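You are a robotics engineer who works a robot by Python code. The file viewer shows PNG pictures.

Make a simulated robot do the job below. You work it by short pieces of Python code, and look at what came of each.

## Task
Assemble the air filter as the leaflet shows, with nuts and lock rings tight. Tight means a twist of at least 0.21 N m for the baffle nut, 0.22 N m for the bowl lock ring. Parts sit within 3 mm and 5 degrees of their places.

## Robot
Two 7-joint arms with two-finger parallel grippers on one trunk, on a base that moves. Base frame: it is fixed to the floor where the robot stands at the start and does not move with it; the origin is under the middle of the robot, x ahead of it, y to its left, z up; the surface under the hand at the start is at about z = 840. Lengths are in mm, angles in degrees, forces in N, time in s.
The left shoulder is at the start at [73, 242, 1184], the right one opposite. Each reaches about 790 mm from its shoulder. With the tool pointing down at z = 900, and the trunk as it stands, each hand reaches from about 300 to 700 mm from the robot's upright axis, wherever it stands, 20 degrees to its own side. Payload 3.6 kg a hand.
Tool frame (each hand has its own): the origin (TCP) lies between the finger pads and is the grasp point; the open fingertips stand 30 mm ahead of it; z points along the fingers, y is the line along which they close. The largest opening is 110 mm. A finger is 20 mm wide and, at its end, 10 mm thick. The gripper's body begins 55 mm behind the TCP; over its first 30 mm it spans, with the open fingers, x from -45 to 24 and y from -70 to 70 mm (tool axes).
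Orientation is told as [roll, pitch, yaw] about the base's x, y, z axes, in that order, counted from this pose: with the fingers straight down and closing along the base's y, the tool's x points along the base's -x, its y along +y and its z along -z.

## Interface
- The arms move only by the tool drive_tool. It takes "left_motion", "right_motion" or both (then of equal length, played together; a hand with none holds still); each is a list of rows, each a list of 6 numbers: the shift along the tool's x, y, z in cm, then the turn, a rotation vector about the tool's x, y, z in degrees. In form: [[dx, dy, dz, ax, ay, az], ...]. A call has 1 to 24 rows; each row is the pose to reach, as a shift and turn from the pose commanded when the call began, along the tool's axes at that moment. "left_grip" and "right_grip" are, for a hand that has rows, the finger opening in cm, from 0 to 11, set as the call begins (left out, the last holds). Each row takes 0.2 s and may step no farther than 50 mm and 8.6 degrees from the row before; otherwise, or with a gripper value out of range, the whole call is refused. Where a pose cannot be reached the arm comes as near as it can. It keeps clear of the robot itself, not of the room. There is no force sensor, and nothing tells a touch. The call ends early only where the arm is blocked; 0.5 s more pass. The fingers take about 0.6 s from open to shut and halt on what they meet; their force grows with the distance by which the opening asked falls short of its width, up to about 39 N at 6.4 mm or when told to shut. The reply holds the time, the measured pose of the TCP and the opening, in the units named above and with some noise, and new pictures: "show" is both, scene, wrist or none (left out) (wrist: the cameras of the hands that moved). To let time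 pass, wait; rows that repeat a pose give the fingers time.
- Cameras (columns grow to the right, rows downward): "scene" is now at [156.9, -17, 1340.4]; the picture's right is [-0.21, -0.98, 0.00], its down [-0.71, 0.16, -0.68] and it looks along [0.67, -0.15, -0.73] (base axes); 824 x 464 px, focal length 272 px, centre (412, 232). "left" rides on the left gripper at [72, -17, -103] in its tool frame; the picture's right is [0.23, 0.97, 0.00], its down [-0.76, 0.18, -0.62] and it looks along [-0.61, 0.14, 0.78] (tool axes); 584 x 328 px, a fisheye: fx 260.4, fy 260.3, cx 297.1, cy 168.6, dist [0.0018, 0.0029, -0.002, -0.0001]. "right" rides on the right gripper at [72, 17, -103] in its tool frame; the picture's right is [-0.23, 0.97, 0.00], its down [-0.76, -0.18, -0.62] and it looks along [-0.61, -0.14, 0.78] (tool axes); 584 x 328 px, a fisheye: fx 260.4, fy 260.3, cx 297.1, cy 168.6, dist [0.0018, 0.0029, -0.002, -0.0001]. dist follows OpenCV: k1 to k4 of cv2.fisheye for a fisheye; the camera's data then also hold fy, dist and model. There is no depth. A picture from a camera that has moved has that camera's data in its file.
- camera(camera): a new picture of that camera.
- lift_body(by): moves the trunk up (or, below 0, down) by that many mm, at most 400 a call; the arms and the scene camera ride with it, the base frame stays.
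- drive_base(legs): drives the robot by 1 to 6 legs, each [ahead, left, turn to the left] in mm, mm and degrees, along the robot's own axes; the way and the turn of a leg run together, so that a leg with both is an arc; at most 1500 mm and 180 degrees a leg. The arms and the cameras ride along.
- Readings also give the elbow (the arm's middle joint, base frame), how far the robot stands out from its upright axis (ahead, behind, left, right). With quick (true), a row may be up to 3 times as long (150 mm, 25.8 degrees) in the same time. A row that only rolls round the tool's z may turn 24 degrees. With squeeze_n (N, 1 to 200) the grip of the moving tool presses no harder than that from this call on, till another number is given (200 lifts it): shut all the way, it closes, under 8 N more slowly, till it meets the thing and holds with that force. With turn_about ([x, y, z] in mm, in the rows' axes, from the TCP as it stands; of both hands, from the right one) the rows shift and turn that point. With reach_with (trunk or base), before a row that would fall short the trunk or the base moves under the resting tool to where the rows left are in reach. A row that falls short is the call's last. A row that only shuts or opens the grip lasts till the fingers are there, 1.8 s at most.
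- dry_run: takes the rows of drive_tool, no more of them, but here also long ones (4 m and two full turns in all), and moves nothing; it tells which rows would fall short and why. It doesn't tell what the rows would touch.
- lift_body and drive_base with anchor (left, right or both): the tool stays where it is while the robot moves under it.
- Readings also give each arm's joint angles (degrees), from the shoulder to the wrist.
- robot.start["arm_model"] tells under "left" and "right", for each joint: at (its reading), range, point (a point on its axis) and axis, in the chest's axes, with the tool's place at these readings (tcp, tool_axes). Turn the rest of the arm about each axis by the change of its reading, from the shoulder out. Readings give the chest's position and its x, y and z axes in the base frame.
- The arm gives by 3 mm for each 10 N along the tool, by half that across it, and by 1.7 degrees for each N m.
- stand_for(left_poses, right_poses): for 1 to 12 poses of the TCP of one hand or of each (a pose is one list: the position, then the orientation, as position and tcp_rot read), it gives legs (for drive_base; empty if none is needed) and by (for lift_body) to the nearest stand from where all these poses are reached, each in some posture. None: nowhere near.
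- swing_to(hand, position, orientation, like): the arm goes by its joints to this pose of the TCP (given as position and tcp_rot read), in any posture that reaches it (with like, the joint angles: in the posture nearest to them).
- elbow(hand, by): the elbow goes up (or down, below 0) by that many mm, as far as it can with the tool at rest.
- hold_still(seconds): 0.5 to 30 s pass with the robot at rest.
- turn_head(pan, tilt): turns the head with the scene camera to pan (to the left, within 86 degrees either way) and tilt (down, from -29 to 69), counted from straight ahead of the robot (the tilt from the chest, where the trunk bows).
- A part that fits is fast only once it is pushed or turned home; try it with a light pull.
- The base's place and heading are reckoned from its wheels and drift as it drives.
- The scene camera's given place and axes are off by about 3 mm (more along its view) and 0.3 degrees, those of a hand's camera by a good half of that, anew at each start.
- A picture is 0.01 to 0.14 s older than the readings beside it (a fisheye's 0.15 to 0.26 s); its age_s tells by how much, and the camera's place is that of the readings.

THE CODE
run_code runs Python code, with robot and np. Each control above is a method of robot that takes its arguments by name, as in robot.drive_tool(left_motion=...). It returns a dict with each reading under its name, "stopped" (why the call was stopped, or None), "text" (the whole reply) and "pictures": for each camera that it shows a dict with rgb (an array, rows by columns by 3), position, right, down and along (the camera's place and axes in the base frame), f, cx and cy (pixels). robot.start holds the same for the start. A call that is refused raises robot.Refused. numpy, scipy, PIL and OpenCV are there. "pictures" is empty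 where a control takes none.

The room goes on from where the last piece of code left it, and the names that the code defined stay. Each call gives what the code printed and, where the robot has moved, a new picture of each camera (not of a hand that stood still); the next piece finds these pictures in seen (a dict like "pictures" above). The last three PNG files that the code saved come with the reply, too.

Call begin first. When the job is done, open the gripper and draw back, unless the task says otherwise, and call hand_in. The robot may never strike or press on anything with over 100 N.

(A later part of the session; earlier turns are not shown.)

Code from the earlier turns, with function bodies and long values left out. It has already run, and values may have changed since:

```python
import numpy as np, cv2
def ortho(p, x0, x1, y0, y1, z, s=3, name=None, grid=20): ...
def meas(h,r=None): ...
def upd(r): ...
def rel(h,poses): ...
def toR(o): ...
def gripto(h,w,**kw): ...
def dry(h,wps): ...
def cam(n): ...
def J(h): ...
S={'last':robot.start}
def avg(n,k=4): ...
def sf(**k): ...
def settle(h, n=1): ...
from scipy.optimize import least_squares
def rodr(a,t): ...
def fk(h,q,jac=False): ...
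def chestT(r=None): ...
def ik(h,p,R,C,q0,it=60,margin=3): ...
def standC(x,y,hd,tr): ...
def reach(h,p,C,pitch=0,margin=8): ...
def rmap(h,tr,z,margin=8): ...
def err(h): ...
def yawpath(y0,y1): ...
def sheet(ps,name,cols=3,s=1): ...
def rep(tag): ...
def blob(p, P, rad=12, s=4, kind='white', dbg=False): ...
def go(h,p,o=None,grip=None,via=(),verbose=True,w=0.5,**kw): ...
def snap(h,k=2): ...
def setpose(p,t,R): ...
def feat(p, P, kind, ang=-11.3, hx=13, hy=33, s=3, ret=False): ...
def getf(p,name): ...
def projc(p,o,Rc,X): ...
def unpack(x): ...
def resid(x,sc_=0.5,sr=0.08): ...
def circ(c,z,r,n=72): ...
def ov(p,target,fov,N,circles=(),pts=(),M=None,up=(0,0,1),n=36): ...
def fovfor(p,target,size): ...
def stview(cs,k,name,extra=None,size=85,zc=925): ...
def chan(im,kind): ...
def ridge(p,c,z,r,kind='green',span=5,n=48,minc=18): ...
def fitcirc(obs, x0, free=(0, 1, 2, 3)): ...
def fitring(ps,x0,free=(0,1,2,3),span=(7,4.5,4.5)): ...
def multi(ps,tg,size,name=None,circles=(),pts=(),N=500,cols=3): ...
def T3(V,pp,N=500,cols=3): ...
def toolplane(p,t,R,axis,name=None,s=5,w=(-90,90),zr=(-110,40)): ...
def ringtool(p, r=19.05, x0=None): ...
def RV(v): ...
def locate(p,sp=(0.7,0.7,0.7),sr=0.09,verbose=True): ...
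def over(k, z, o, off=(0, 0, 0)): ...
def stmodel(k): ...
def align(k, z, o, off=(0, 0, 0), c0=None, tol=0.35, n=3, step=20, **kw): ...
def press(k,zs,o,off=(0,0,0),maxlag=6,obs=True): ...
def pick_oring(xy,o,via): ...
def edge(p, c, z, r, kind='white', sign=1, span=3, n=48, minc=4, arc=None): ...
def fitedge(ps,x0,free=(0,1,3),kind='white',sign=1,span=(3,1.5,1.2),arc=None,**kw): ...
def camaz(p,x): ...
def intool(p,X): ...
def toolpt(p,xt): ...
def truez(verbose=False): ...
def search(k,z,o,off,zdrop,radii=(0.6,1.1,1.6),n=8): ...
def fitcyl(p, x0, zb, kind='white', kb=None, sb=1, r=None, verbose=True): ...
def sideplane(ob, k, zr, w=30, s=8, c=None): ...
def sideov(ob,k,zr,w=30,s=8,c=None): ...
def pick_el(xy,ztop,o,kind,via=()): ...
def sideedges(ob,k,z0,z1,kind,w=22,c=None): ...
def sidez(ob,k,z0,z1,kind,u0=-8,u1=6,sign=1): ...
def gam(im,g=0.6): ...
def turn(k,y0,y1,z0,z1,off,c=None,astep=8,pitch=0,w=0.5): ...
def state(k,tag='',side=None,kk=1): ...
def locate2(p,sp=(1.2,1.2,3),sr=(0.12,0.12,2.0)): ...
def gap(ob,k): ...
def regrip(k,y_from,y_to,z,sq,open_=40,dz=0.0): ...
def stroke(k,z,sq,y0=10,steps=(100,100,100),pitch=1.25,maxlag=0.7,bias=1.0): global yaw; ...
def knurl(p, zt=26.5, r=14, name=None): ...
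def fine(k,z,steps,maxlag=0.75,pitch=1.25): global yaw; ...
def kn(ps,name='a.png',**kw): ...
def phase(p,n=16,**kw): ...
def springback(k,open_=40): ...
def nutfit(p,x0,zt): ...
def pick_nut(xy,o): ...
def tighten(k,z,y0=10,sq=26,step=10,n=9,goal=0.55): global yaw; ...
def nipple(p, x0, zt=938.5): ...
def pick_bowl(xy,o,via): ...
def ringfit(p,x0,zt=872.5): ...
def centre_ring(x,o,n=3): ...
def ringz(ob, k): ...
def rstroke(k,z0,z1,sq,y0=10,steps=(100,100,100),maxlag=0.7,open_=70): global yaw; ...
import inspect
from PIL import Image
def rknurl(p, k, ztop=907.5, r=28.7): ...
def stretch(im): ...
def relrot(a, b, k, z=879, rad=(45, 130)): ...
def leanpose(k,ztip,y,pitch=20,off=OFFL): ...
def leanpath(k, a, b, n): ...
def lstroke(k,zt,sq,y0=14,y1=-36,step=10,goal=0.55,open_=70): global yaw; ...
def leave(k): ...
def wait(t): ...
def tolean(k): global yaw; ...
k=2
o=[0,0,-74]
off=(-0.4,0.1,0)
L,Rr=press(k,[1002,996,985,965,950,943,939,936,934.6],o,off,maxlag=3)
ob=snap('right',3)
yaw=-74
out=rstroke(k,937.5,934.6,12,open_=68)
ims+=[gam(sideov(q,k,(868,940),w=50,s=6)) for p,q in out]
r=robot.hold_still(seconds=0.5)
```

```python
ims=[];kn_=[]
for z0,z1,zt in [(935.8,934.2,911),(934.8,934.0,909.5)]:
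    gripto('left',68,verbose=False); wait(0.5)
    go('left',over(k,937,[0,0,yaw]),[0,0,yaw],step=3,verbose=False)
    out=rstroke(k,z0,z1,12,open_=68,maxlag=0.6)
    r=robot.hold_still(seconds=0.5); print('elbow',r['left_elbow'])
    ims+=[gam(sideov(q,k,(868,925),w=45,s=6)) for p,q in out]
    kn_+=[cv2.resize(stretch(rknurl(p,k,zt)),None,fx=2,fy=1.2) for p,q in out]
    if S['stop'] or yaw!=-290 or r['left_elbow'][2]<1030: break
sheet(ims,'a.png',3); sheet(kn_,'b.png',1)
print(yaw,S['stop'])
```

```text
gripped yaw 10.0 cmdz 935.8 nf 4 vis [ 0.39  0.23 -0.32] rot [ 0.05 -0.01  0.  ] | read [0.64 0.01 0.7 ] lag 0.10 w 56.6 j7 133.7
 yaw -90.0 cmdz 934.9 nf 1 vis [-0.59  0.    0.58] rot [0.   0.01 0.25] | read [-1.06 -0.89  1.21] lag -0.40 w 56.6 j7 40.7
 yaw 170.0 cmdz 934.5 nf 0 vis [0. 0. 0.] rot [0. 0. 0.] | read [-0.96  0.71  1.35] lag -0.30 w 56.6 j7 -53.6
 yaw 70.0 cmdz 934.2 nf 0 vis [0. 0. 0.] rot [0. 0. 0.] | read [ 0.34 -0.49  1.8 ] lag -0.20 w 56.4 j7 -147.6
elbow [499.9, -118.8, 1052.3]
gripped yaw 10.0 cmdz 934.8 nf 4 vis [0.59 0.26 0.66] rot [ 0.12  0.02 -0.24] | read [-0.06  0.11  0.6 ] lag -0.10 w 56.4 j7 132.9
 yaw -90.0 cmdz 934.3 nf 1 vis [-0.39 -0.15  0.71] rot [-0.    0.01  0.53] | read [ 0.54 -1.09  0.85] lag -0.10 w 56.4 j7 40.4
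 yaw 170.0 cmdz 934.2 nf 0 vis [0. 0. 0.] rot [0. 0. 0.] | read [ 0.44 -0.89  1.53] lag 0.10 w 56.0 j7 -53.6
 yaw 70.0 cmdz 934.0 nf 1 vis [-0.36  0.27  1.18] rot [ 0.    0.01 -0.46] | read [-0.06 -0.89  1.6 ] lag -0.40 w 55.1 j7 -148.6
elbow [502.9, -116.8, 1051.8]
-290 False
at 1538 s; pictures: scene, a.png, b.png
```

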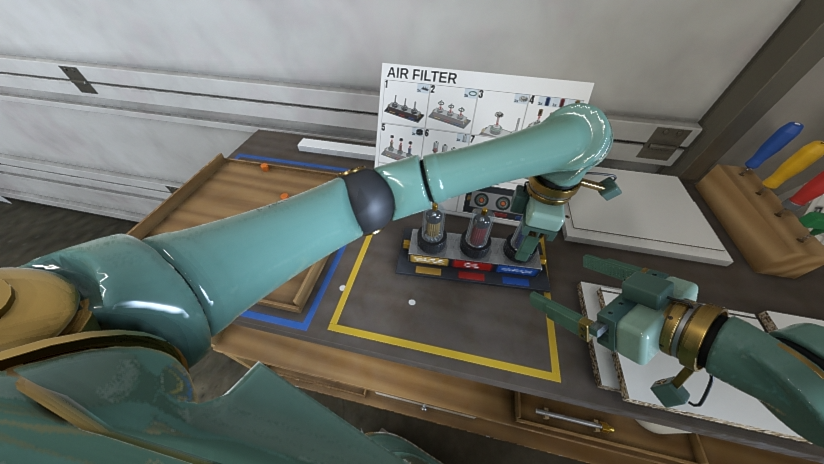

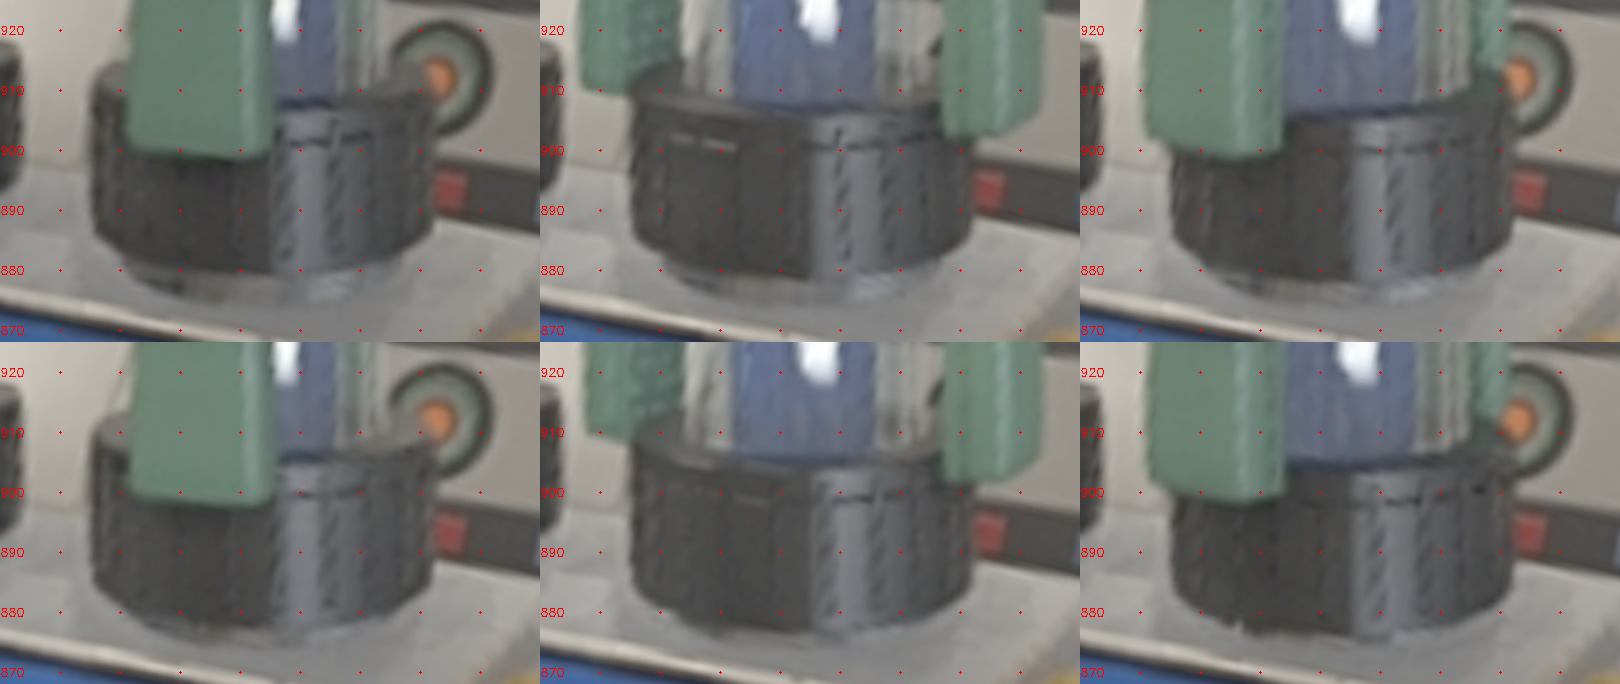

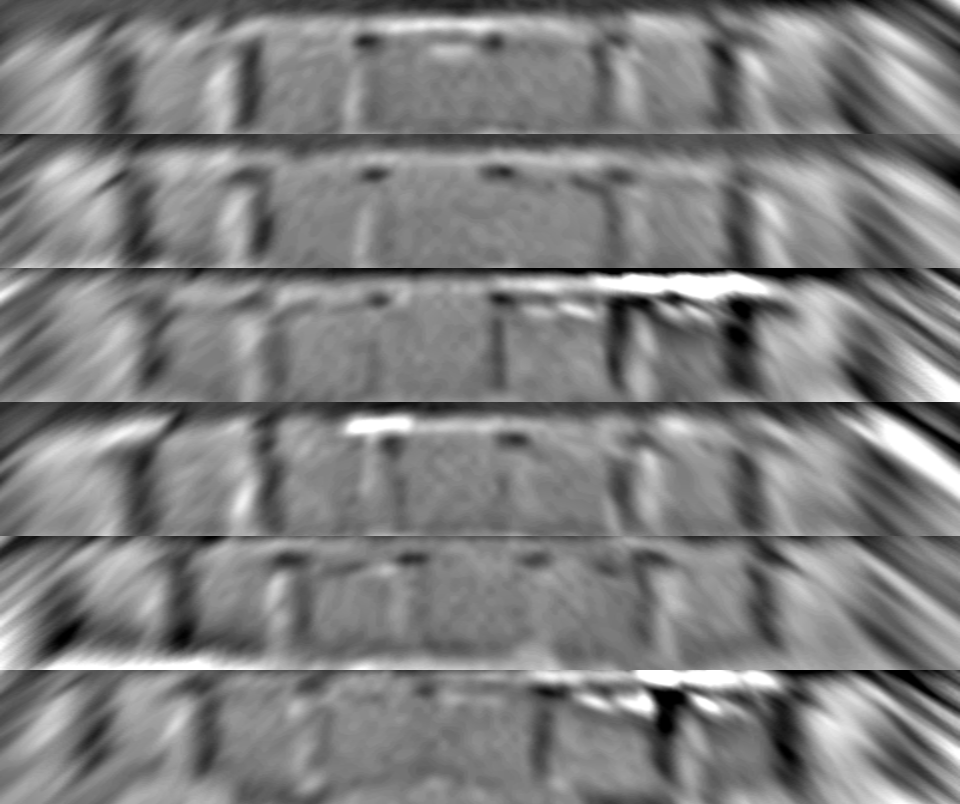

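```python
gripto('left',68,verbose=False); wait(0.5)
go('left',over(k,937,[0,0,yaw]),[0,0,yaw],step=3,verbose=False)
out=rstroke(k,934.0,933.8,12,open_=68,maxlag=0.55,steps=(50,50,25,25,25,25,25))
sheet([cv2.resize(stretch(rknurl(p,k,908)),None,fx=2,fy=1.2) for p,q in out],'b.png',1)
sheet([gam(sideov(q,k,(868,925),w=45,s=5)) for p,q in out],'a.png',3)
print(yaw,S['stop'])
```

```text
gripped yaw 10.0 cmdz 934.0 nf 4 vis [ 0.25  0.27 -0.03] rot [ 0.1   0.   -0.06] | read [ 0.34 -1.59  2.  ] lag -0.10 w 55.2 j7 132.8
 yaw -40.0 cmdz 933.9 nf 1 vis [-0.11  0.01 -0.07] rot [0.   0.   0.02] | read [ 0.34 -2.09  1.8 ] lag -0.00 w 55.2 j7 86.8
 yaw -90.0 cmdz 933.9 nf 1 vis [-0.46 -0.01  0.49] rot [-0.    0.01  0.23] | read [-0.16 -1.69  0.93] lag 0.00 w 55.2 j7 40.3
 yaw -115.0 cmdz 933.9 nf 0 vis [0. 0. 0.] rot [0. 0. 0.] | read [-0.46 -1.59  0.74] lag -0.30 w 55.2 j7 16.7
 yaw -140.0 cmdz 933.8 nf 0 vis [0. 0. 0.] rot [0. 0. 0.] | read [-0.56 -1.49  0.66] lag -0.10 w 55.2 j7 -6.9
 yaw -165.0 cmdz 933.8 nf 1 vis [-0.07  0.1   0.85] rot [0.01 0.   0.33] | read [-0.46 -0.49  0.77] lag 0.10 w 55.2 j7 -30.1
 yaw 170.0 cmdz 933.8 nf 0 vis [0. 0. 0.] rot [0. 0. 0.] | read [0.04 0.01 0.49] lag 0.00 w 55.4 j7 -54.0
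 yaw 145.0 cmdz 933.8 nf 0 vis [0. 0. 0.] rot [0. 0. 0.] | read [ 0.24 -0.29 -0.2 ] lag 0.40 w 56.9 j7 -77.4
-215 False
at 1566 s; pictures: scene, left, b.png, a.png
```

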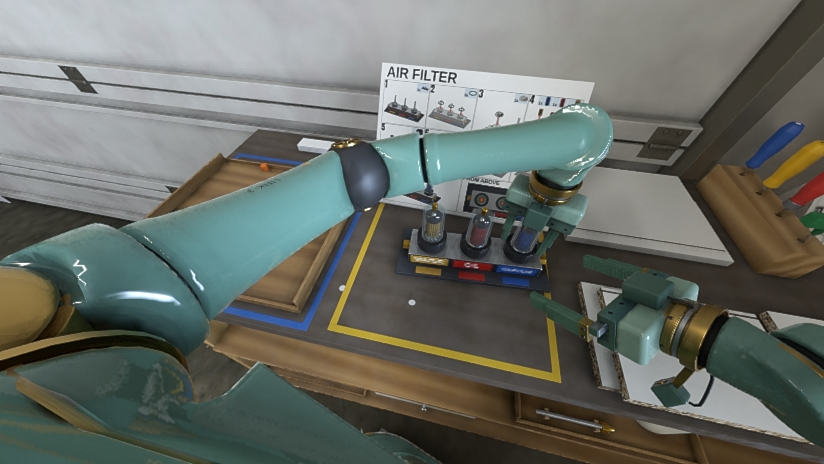

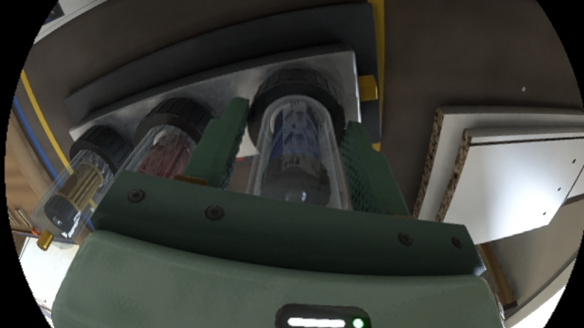

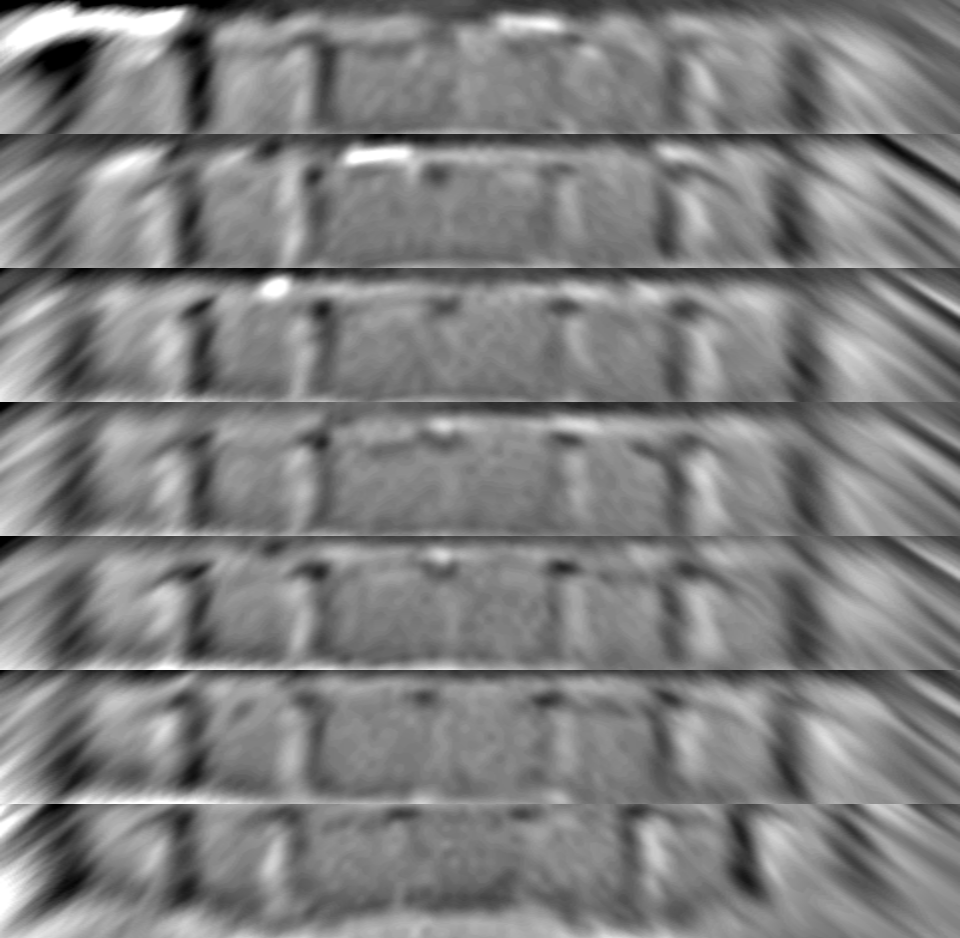

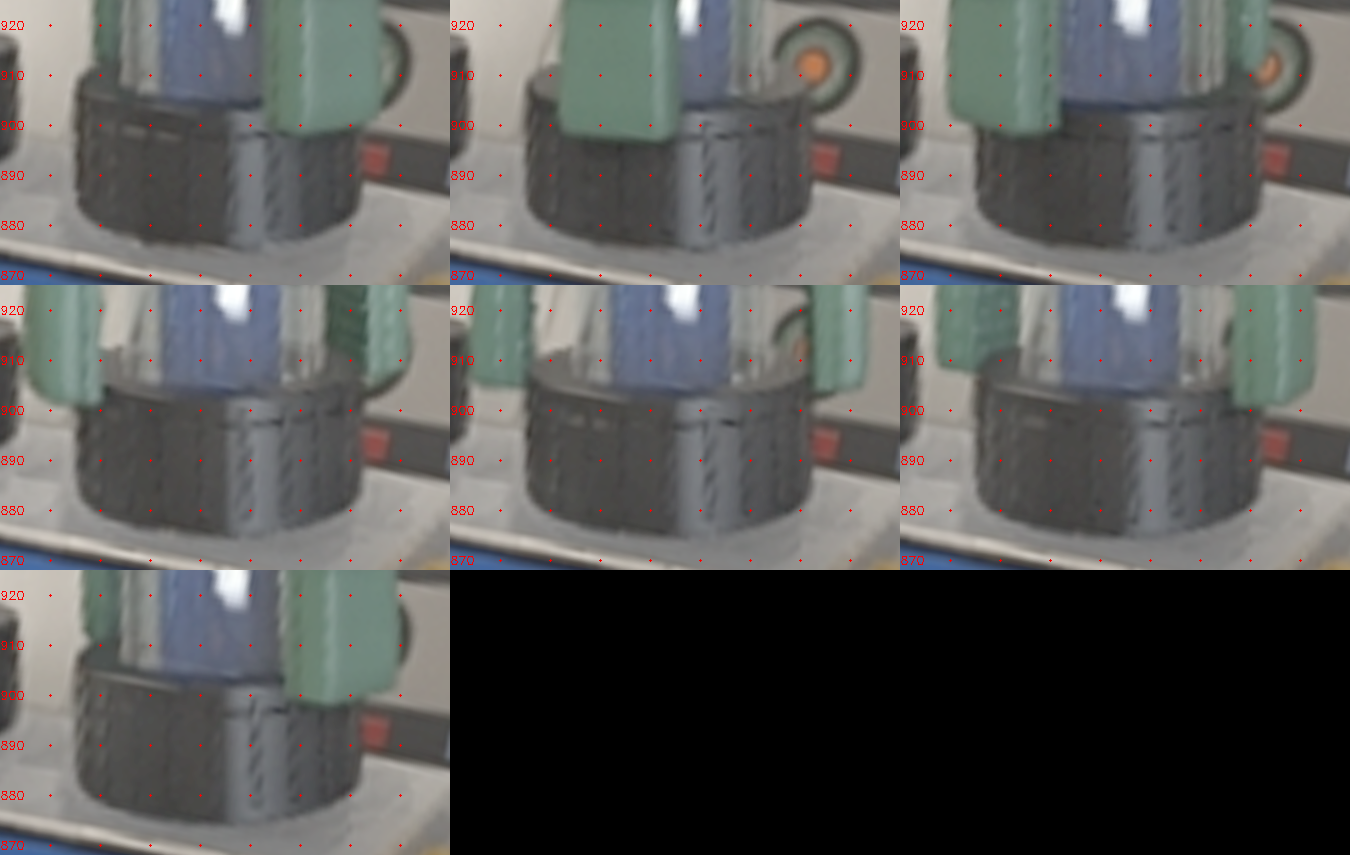

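```python
p=tolean(k); ob=snap('right',2); print(S['stop'])
Image.fromarray(sideov(ob,k,(865,1030),w=80,s=5)).save('a.png')
```

```text
lean hi yaw 14.0 cmdz 932.2 nf 4 vis [-0.56 -0.56  0.24] rot [0.03 0.08 0.01] | read [-0.65 -0.75  1.54] lag -0.10 w 67.6 j7 121.3
lean yaw 14.0 cmdz 924.7 nf 4 vis [-0.29  0.5   0.45] rot [0.02 0.07 0.01] | read [-0.65 -0.75  1.04] lag 0.07 w 67.6 j7 120.8
False
at 1579 s; pictures: scene, left, a.png
```

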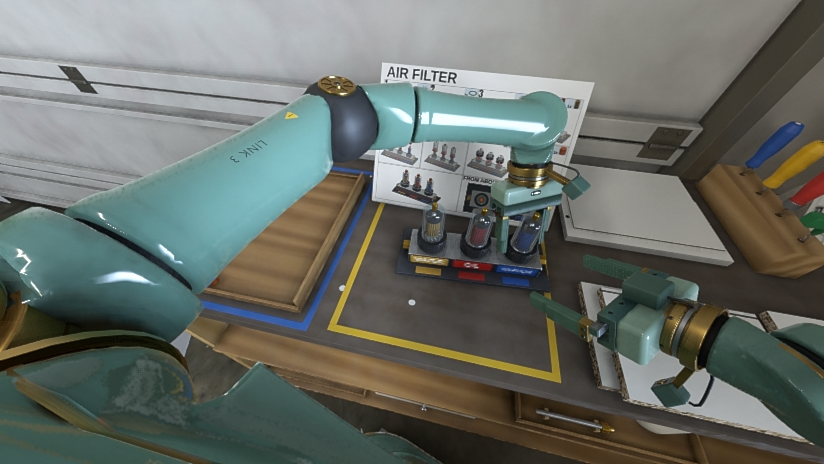

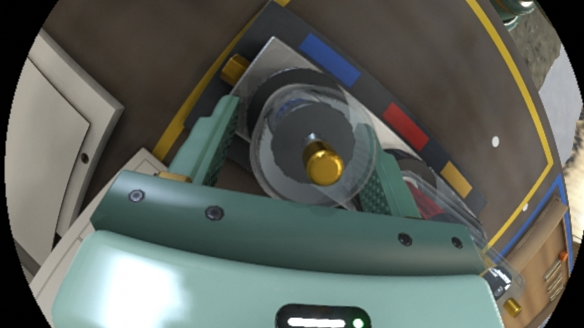

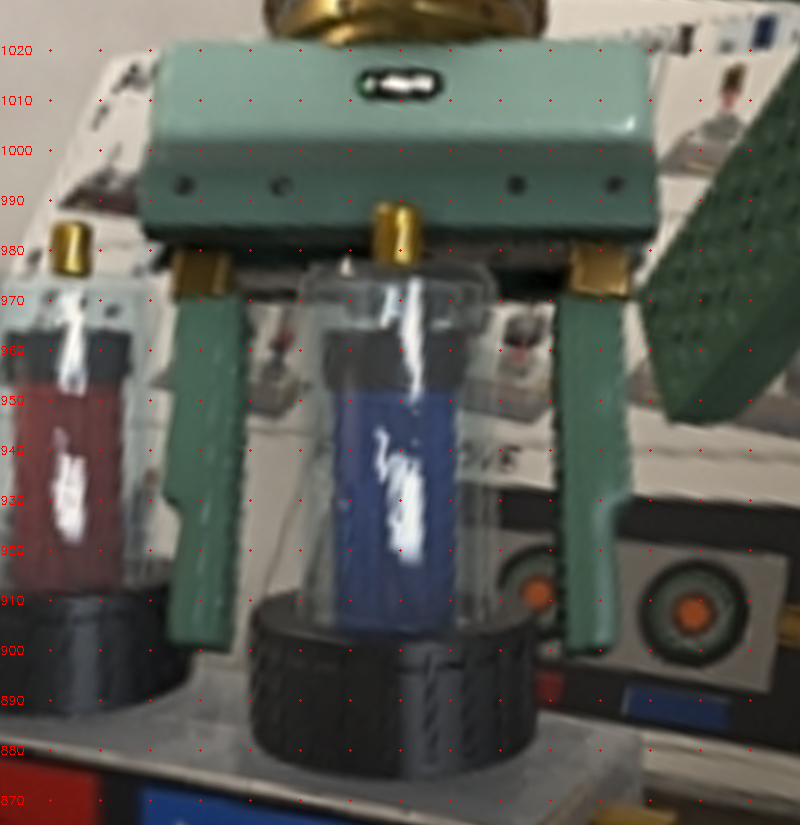

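```python
out=lstroke(k,897.5,20,step=5,goal=0.65,y1=-31,open_=68)
springback(k,open_=68)
sheet([gam(sideov(q,k,(868,925),w=45,s=5)) for p,q in out],'b.png',3)
```

```text
open yaw 14.0 cmdz 924.7 nf 4 vis [-0.29  0.5   0.48] rot [0.01 0.07 0.01] | read [-0.65 -0.75  1.04] lag 0.07 w 67.6 j7 120.8
gripped yaw 14.0 cmdz 924.7 nf 4 vis [-0.62  0.28  0.45] rot [0.06 0.09 0.01] | read [-0.95 -0.95  0.74] lag 0.03 w 55.0 j7 120.8
 yaw 9.0 cmdz 924.7 nf 4 vis [-0.71  0.47  0.43] rot [0.07 0.1  0.75] | read [-0.28 -0.44  0.94] lag 0.66 w 55.0 j7 117.1
 yaw 4.0 cmdz 924.7 nf 4 vis [-0.62  0.42  0.25] rot [0.08 0.07 0.57] | read [-0.51 -0.1   1.24] lag 0.46 w 55.0 j7 113.0
GOAL
springback vis 0.77 (0.57 -> -0.20) read 0.59  => 0.45 Nm [-0.62  0.42  0.25] [-0.42 -0.08 -0.53]
at 1584 s; pictures: scene, left, b.png
```

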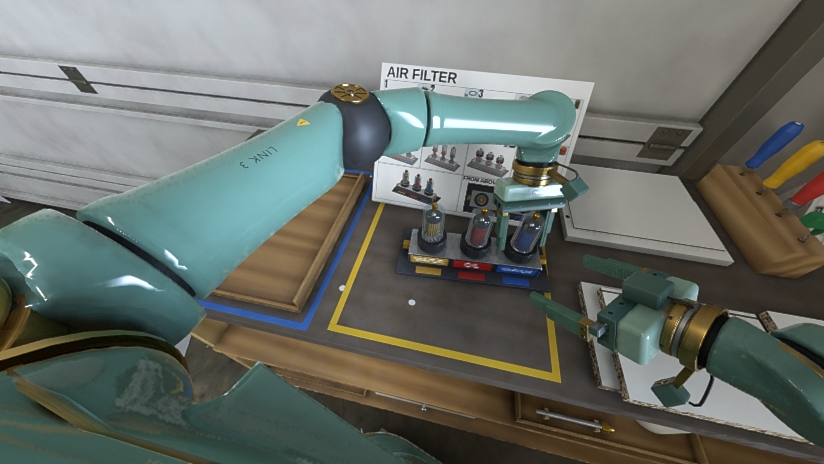

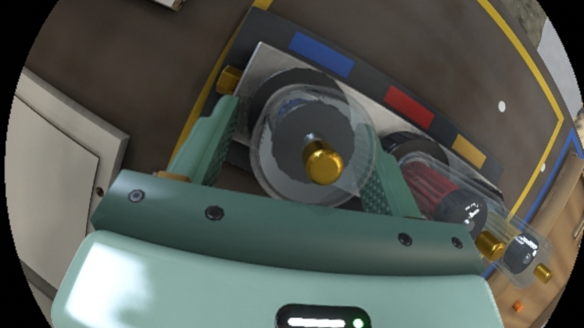

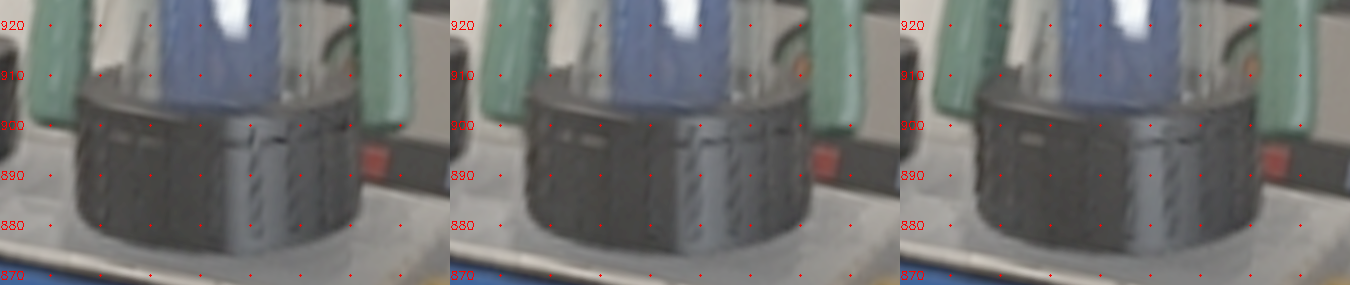

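```python
out=lstroke(k,897.5,20,y0=4,step=5,goal=0.85,y1=-11,open_=68)
springback(k,open_=68)
sheet([gam(sideov(q,k,(868,925),w=45,s=5)) for p,q in out],'b.png',4)
```

```text
open yaw 4.0 cmdz 924.7 nf 4 vis [-0.42 -0.09 -0.48] rot [-0.04  0.06 -0.2 ] | read [-0.51 -0.3   1.24] lag -0.13 w 68.1 j7 112.3
gripped yaw 4.0 cmdz 924.7 nf 4 vis [0.29 0.23 0.47] rot [ 0.01  0.05 -0.17] | read [0.59 0.4  1.04] lag -0.10 w 55.3 j7 112.3
 yaw -1.0 cmdz 924.7 nf 4 vis [0.41 0.45 0.23] rot [0.03 0.04 0.81] | read [1.76 0.64 1.04] lag 0.67 w 55.3 j7 108.9
 yaw -6.0 cmdz 924.7 nf 4 vis [0.22 0.38 0.49] rot [0.09 0.09 0.87] | read [1.03 0.38 2.14] lag 0.73 w 55.3 j7 104.9
 yaw -11.0 cmdz 924.7 nf 4 vis [0.11 0.31 0.37] rot [0.14 0.06 0.44] | read [ 0.2  -0.69  1.84] lag 0.40 w 55.4 j7 100.9
springback vis 0.69 (0.44 -> -0.25) read 0.67  => 0.41 Nm [0.11 0.3  0.39] [ 0.44 -0.2  -0.08]
at 1591 s; pictures: scene, left, b.png
```

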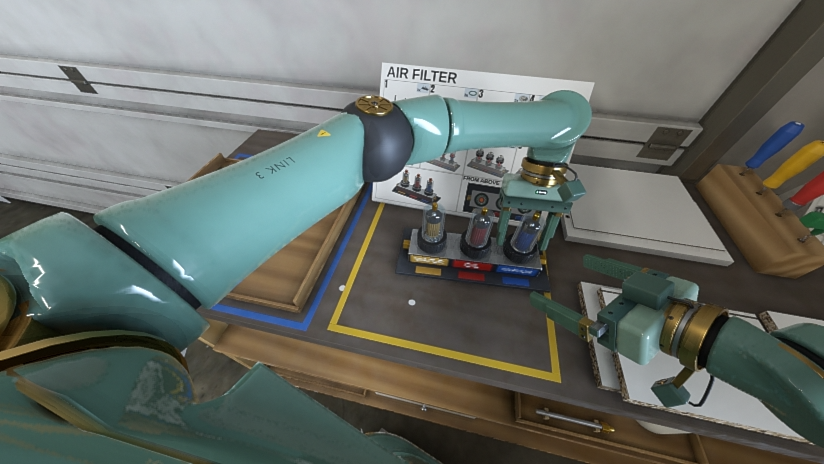

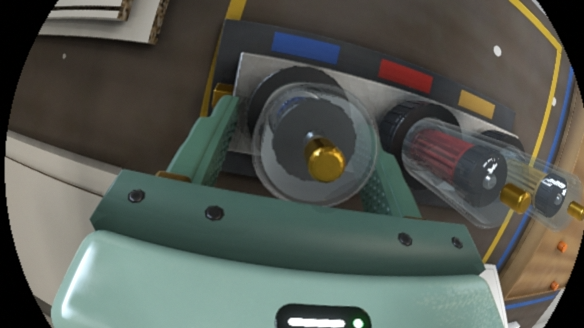

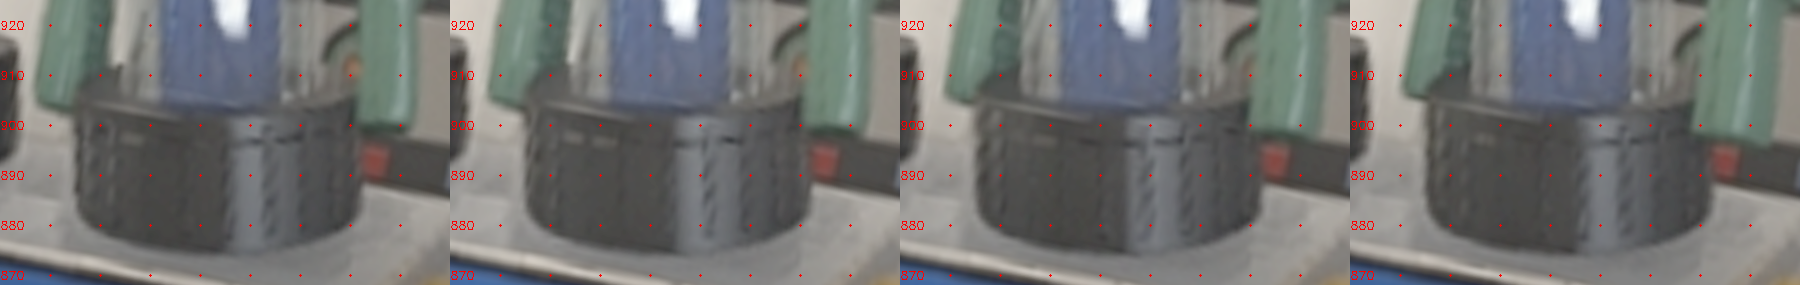

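```python
leave(k); print(S['stop'])
o=[0,0,-11]
go('left',(560,-150,1050),o,grip=50)
ob=snap('right',3)
sheet([gam(sideov(ob,kk_,(868,1000),w=42,s=5.5)) for kk_ in range(3)],'a.png',3)
r=robot.hold_still(seconds=0.5); print(r['left_elbow'])
```

```text
False
left cmd [ 560. -150. 1050.] [  0.   0. -11.] err [ 1.2 -2.2  2.7] [ 0.23  0.16 -0.3 ] w 50.1 j [ 114.   53.  -92.  116.  141. -117.  122.]
[550.5, 135.7, 1213.9]
at 1599 s; pictures: scene, left, a.png
```

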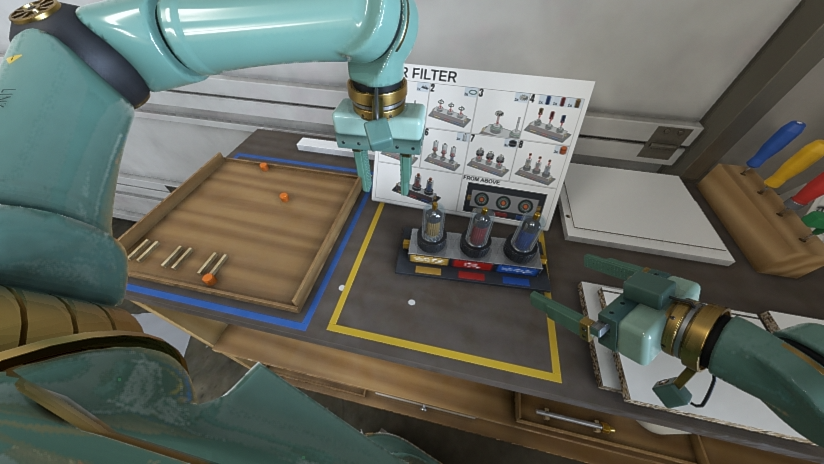

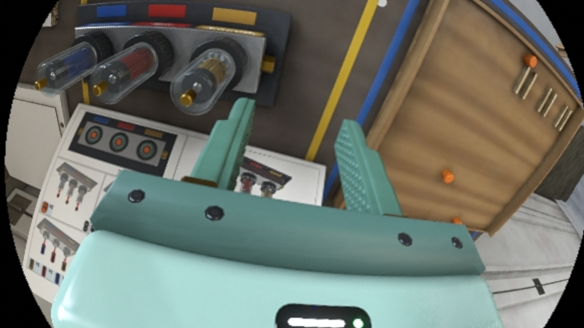

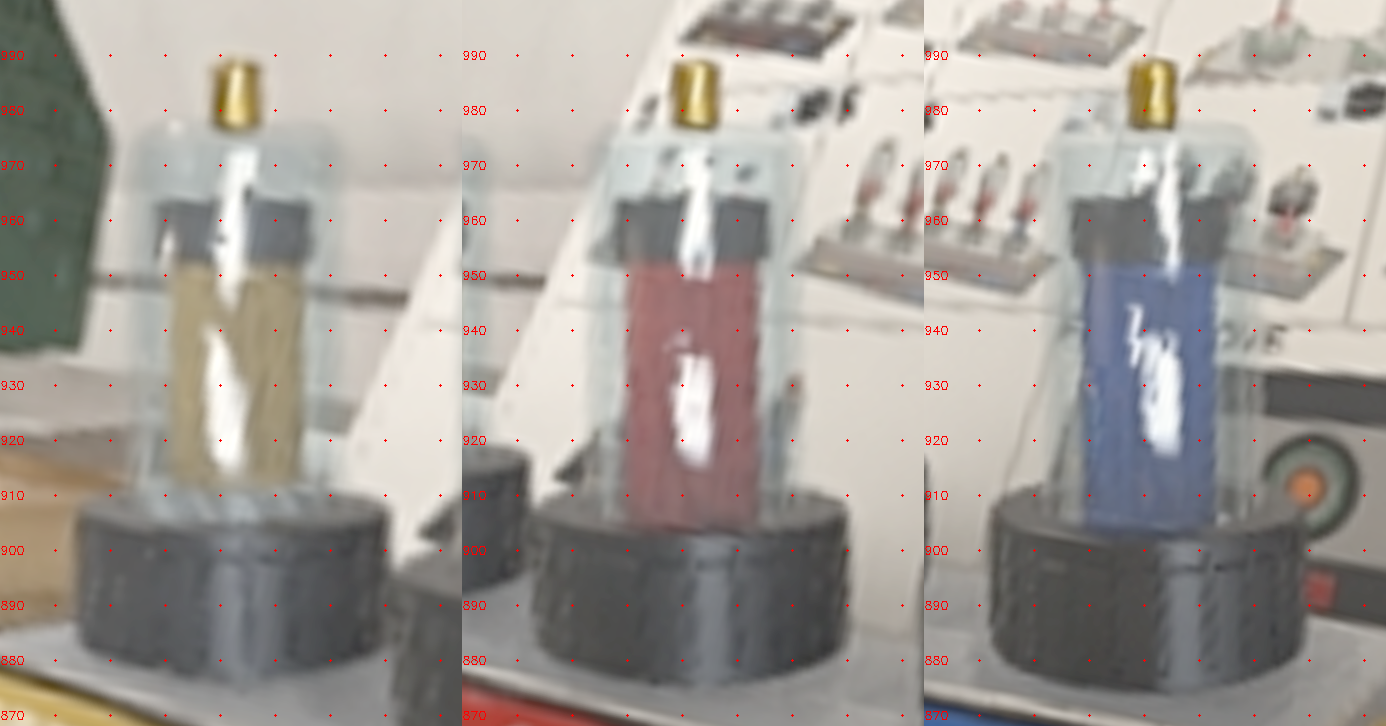

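```python
o=[0,0,-60]
go('left',(735,109,925),o,grip=40,via=[((640,20,1030),[0,0,-40]),((735,109,980),o)])
a=snap('left',3)
v=ov(a,(735,109,862),fov=16,N=600,circles=[])
print(type(v), v.keys() if hasattr(v,'keys') else '')
Image.fromarray(v['ov']).save('a.png')
ortho(a,700,770,75,145,867,10,'b.png')
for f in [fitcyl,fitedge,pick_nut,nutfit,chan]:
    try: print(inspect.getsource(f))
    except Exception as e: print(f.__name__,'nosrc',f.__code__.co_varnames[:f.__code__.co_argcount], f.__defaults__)
```

```text
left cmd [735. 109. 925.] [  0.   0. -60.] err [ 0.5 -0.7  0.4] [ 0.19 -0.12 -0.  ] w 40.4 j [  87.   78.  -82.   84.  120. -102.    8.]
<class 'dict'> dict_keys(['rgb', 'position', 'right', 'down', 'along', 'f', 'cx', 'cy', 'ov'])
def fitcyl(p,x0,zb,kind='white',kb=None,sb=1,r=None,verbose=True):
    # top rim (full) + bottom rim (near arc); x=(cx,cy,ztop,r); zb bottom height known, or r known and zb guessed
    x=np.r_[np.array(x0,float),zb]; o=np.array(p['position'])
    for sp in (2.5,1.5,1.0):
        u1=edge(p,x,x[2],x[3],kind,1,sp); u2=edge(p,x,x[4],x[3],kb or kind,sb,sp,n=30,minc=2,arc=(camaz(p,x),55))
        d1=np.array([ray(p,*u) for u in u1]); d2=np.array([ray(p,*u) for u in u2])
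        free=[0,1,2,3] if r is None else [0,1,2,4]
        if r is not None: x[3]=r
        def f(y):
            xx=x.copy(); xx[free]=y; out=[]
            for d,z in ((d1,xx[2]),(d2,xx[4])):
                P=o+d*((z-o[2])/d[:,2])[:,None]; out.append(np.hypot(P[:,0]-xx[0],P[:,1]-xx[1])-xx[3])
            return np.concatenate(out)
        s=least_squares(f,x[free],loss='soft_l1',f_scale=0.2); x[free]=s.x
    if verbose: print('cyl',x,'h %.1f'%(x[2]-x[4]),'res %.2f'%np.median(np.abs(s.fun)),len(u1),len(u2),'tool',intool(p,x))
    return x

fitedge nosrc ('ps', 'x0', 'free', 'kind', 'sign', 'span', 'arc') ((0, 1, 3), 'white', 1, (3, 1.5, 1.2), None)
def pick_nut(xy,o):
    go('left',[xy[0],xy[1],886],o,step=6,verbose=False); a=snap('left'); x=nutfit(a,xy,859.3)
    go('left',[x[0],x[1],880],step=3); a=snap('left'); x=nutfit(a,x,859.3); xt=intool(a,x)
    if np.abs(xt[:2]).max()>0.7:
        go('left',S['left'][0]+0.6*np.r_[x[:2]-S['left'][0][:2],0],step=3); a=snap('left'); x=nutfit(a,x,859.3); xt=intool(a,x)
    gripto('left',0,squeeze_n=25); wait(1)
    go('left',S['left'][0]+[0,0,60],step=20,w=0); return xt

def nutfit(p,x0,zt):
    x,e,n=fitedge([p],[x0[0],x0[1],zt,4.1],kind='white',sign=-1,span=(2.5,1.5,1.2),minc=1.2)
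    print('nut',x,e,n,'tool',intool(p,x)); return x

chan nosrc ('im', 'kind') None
at 1603 s; pictures: scene, left, a.png, b.png
```

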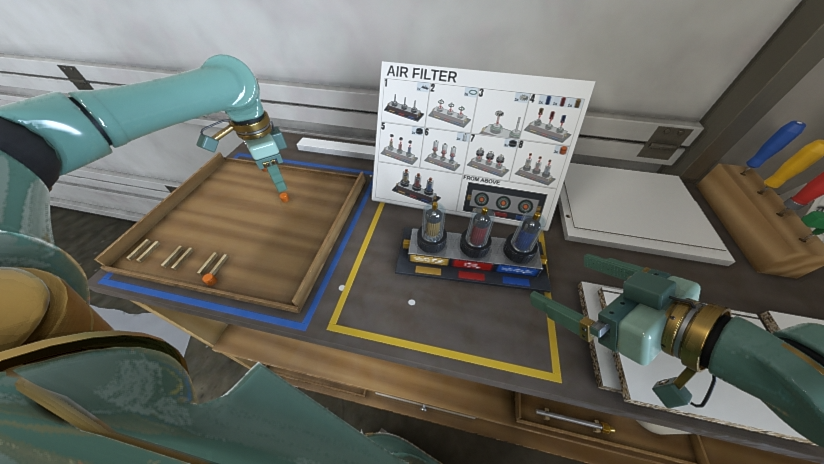

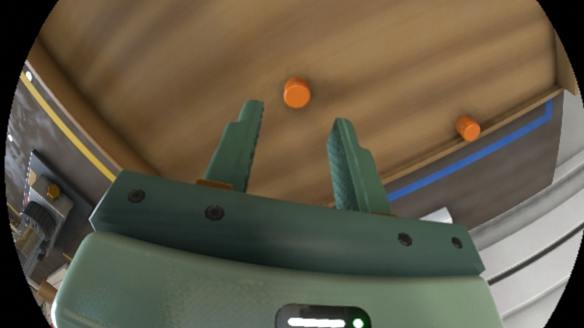

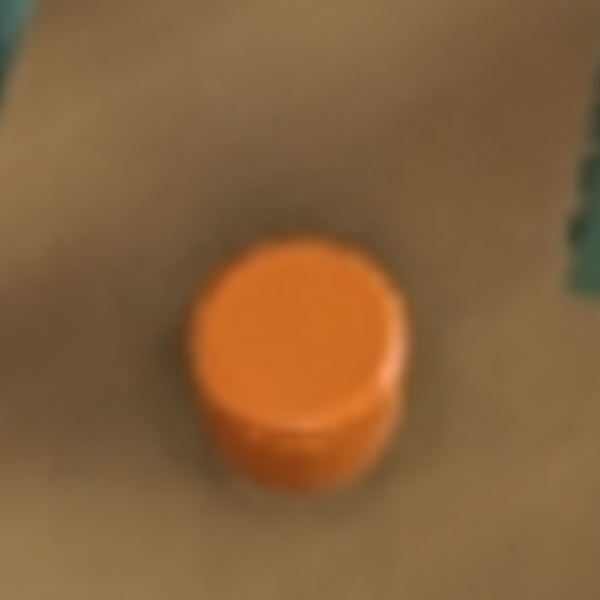

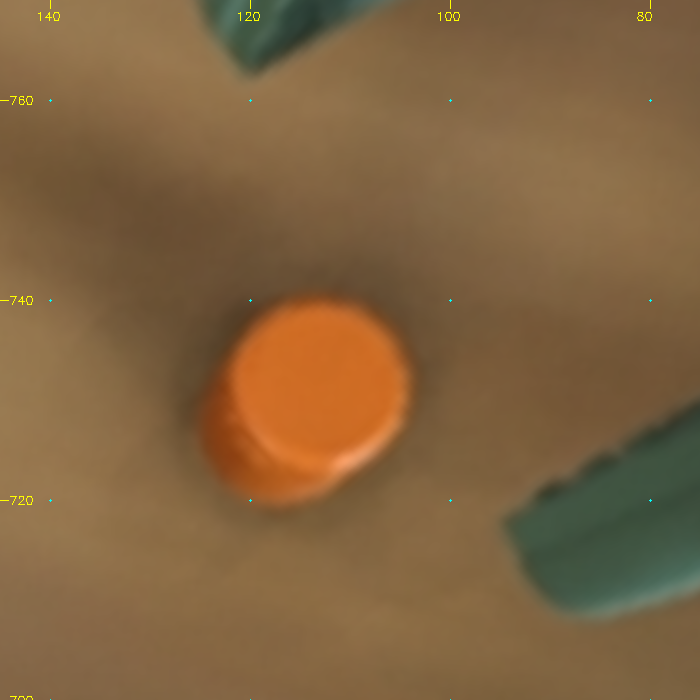

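```python
def outline(p,tgt,fov=14,N=420,score=None,frac=0.5):
    v=ov(p,tgt,fov=fov,N=N,circles=[]); im=v['rgb'].astype(np.float32)
    f=(im[...,0]-im[...,1])/(im.sum(2)+20) if score is None else score(im)
    f=cv2.GaussianBlur(f,(0,0),2)
    hi=np.percentile(f[N//2-30:N//2+30,N//2-30:N//2+30],70); lo=np.median(f)
    m=(f>lo+frac*(hi-lo)).astype(np.uint8); n,lab,stt,cen=cv2.connectedComponentsWithStats(m)
    j=1+np.argmin([np.hypot(*(cen[i]-N/2))-np.sqrt(stt[i,4]) for i in range(1,n)])
    ys,xs=np.nonzero(lab==j); return v,np.c_[xs,ys].astype(float)
def vproj(v,P):
    d=np.asarray(P)-v['position']; z=d@v['along']; return np.c_[v['cx']+v['f']*(d@v['right'])/z, v['cy']+v['f']*(d@v['down'])/z]
TH=np.radians(np.arange(0,360,10)); DIRS=np.c_[np.cos(TH),np.sin(TH)]; AA=np.radians(np.arange(0,360,4))
def cylpts(x,zb,ch=0.8):
    c=lambda r,z:np.c_[x[0]+r*np.cos(AA),x[1]+r*np.sin(AA),np.full(len(AA),z)]
    return np.r_[c(x[3]-ch,x[2]),c(x[3],x[2]-ch),c(x[3],zb)]
def capfit(p,x0,zt=866,r=9,zb=848.5,free=(0,1,2,3),name=None,fov=14):
    x=np.array([x0[0],x0[1],zt,r],float); v,pts=outline(p,(x[0],x[1],(zt+zb)/2),fov=fov); h=(pts@DIRS.T).max(0)
    free=list(free)
    def f(y):
        xx=x.copy(); xx[free]=y; return (vproj(v,cylpts(xx,zb))@DIRS.T).max(0)-h
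    s=least_squares(f,x[free],loss='soft_l1',f_scale=2); x[free]=s.x
    print('cap',x,'res px %.1f'%np.median(np.abs(s.fun)),'tool',intool(p,x))
    if name:
        im=v['rgb'].copy()
        for u in vproj(v,cylpts(x,zb)): cv2.circle(im,(int(round(u[0])),int(round(u[1]))),1,(0,255,255),-1)
        Image.fromarray(im).save(name)
    return x
x=capfit(a,(732,113),name='a.png')
```

```text
cap [732.7  111.9  864.74   9.02] res px 1.0 tool [ 3.66 -0.54 60.26]
at 1603 s; pictures: a.png
```

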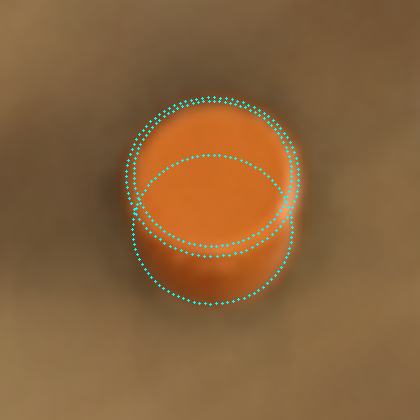

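```python
def centre_cap(x,o,n=4,tol=0.5):
    for i in range(n):
        a=snap('left',2); x=capfit(a,x,zt=864.6,r=9.0,free=(0,1,3),fov=18,name='a.png'); xt=intool(a,x)
        if np.abs(xt[:2]).max()<tol or i==n-1: break
        go('left',S['left'][0]+0.7*toR(o)[:,:2]@xt[:2],o,step=3,verbose=False)
    return x,xt
go('left',(x[0],x[1],883),o,grip=34,step=10)
a=snap('left',2); capfit(a,x,fov=18)
x,xt=centre_cap(x,o)
```

```text
left cmd [732.7 111.9 883. ] [  0.   0. -60.] err [ 2.3 -0.5  2.6] [ 0.14 -0.04 -0.  ] w 34.3 j [ 82.  78. -83.  83. 116. -94.   4.]
cap [732.36 111.68 864.62   8.88] res px 0.4 tool [-0.02 -0.4  18.38]
cap [732.35 111.67 864.6    8.89] res px 0.7 tool [-0.02 -0.41 18.4 ]
at 1605 s; pictures: scene, left, a.png
```

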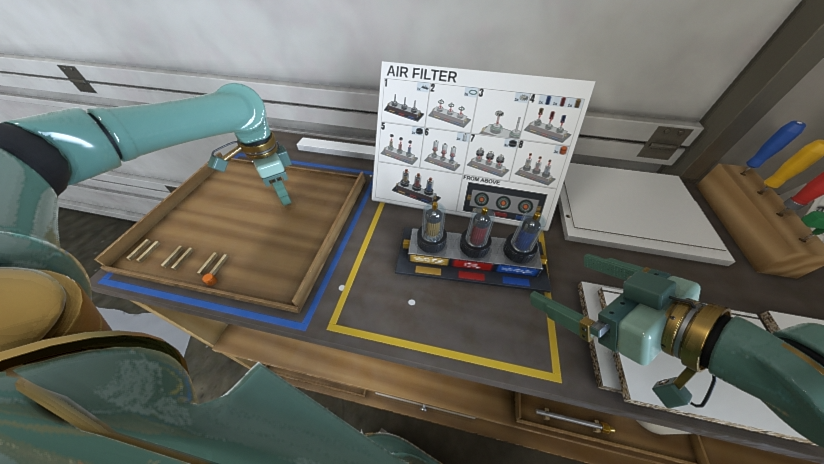

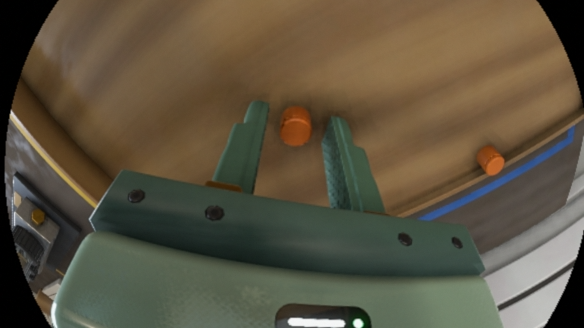

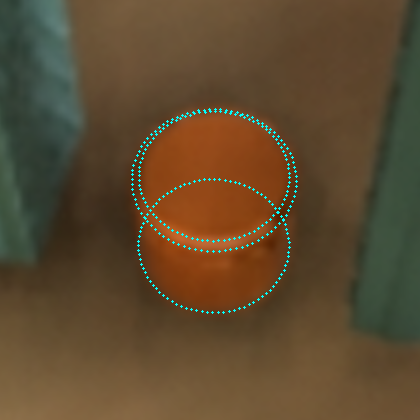

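```python
gripto('left',0,squeeze_n=30); wait(0.8)
P0=S['left'][0].copy()
go('left',P0+[0,0,10],o,step=4,verbose=False)
go('left',P0+[0,0,80],o,step=20)
assert 13<meas('left')[2]<19 if len(meas('left'))>2 else True
k=2; o=[0,0,-74]
go('left',over(k,1045,o),o,via=[((660,20,1045),[0,0,-65]),((580,-100,1050),[0,0,-74])])
off=(0,0,0)
p=align(k,1030,o,off)
ob=snap('right',3)
print(sideedges(ob,k,995.5,998.5,'orange',w=16),sideedges(ob,k,979,986,'yellow',w=10))
Image.fromarray(gam(sideov(ob,k,(965,1025),w=35,s=12))).save('a.png')
Image.fromarray(gam(cv2.resize(p['rgb'][60:180,240:360],None,fx=7,fy=7,interpolation=cv2.INTER_CUBIC))).save('b.png')
```

```text
left at [735.7 111.2 885.5] [  0.1   0.2 -60. ] err [ 3.  -0.7  2.5] [ 0.22  0.01 -0.  ] w 16.7 t 1606.1
left cmd [732.7 111.9 963. ] [  0.   0. -60.] err [-1.6 -0.4  1.3] [ 0.22  0.01 -0.  ] w 16.7 j [  89.   80.  -79.   86.  124. -111.   12.]
left cmd [ 528.56 -398.81 1045.  ] [  0.   0. -74.] err [ 0.74 -1.99  0.4 ] [-0.07 -0.12  0.2 ] w 16.7 j [ 106.    6.  -86.   71.  135. -119.   62.]
 align z 1030 e [ 1.66 -0.84  0.08] rot [-0.04 -0.06  0.01]
 align z 1030 e [ 0.55 -0.61  0.14] rot [-0.05 -0.07  0.01]
 align z 1030 e [-0.65  1.05 -0.02] rot [-0.01 -0.05 -0.  ]
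 align z 1030 e [-0.68  0.85 -0.12] rot [ 0.03 -0.03 -0.01]
(np.float64(-10.0), np.float64(6.98), np.float64(-1.51)) (np.float64(-4.65), np.float64(2.81), np.float64(-0.92))
at 1619 s; pictures: scene, left, a.png, b.png
```

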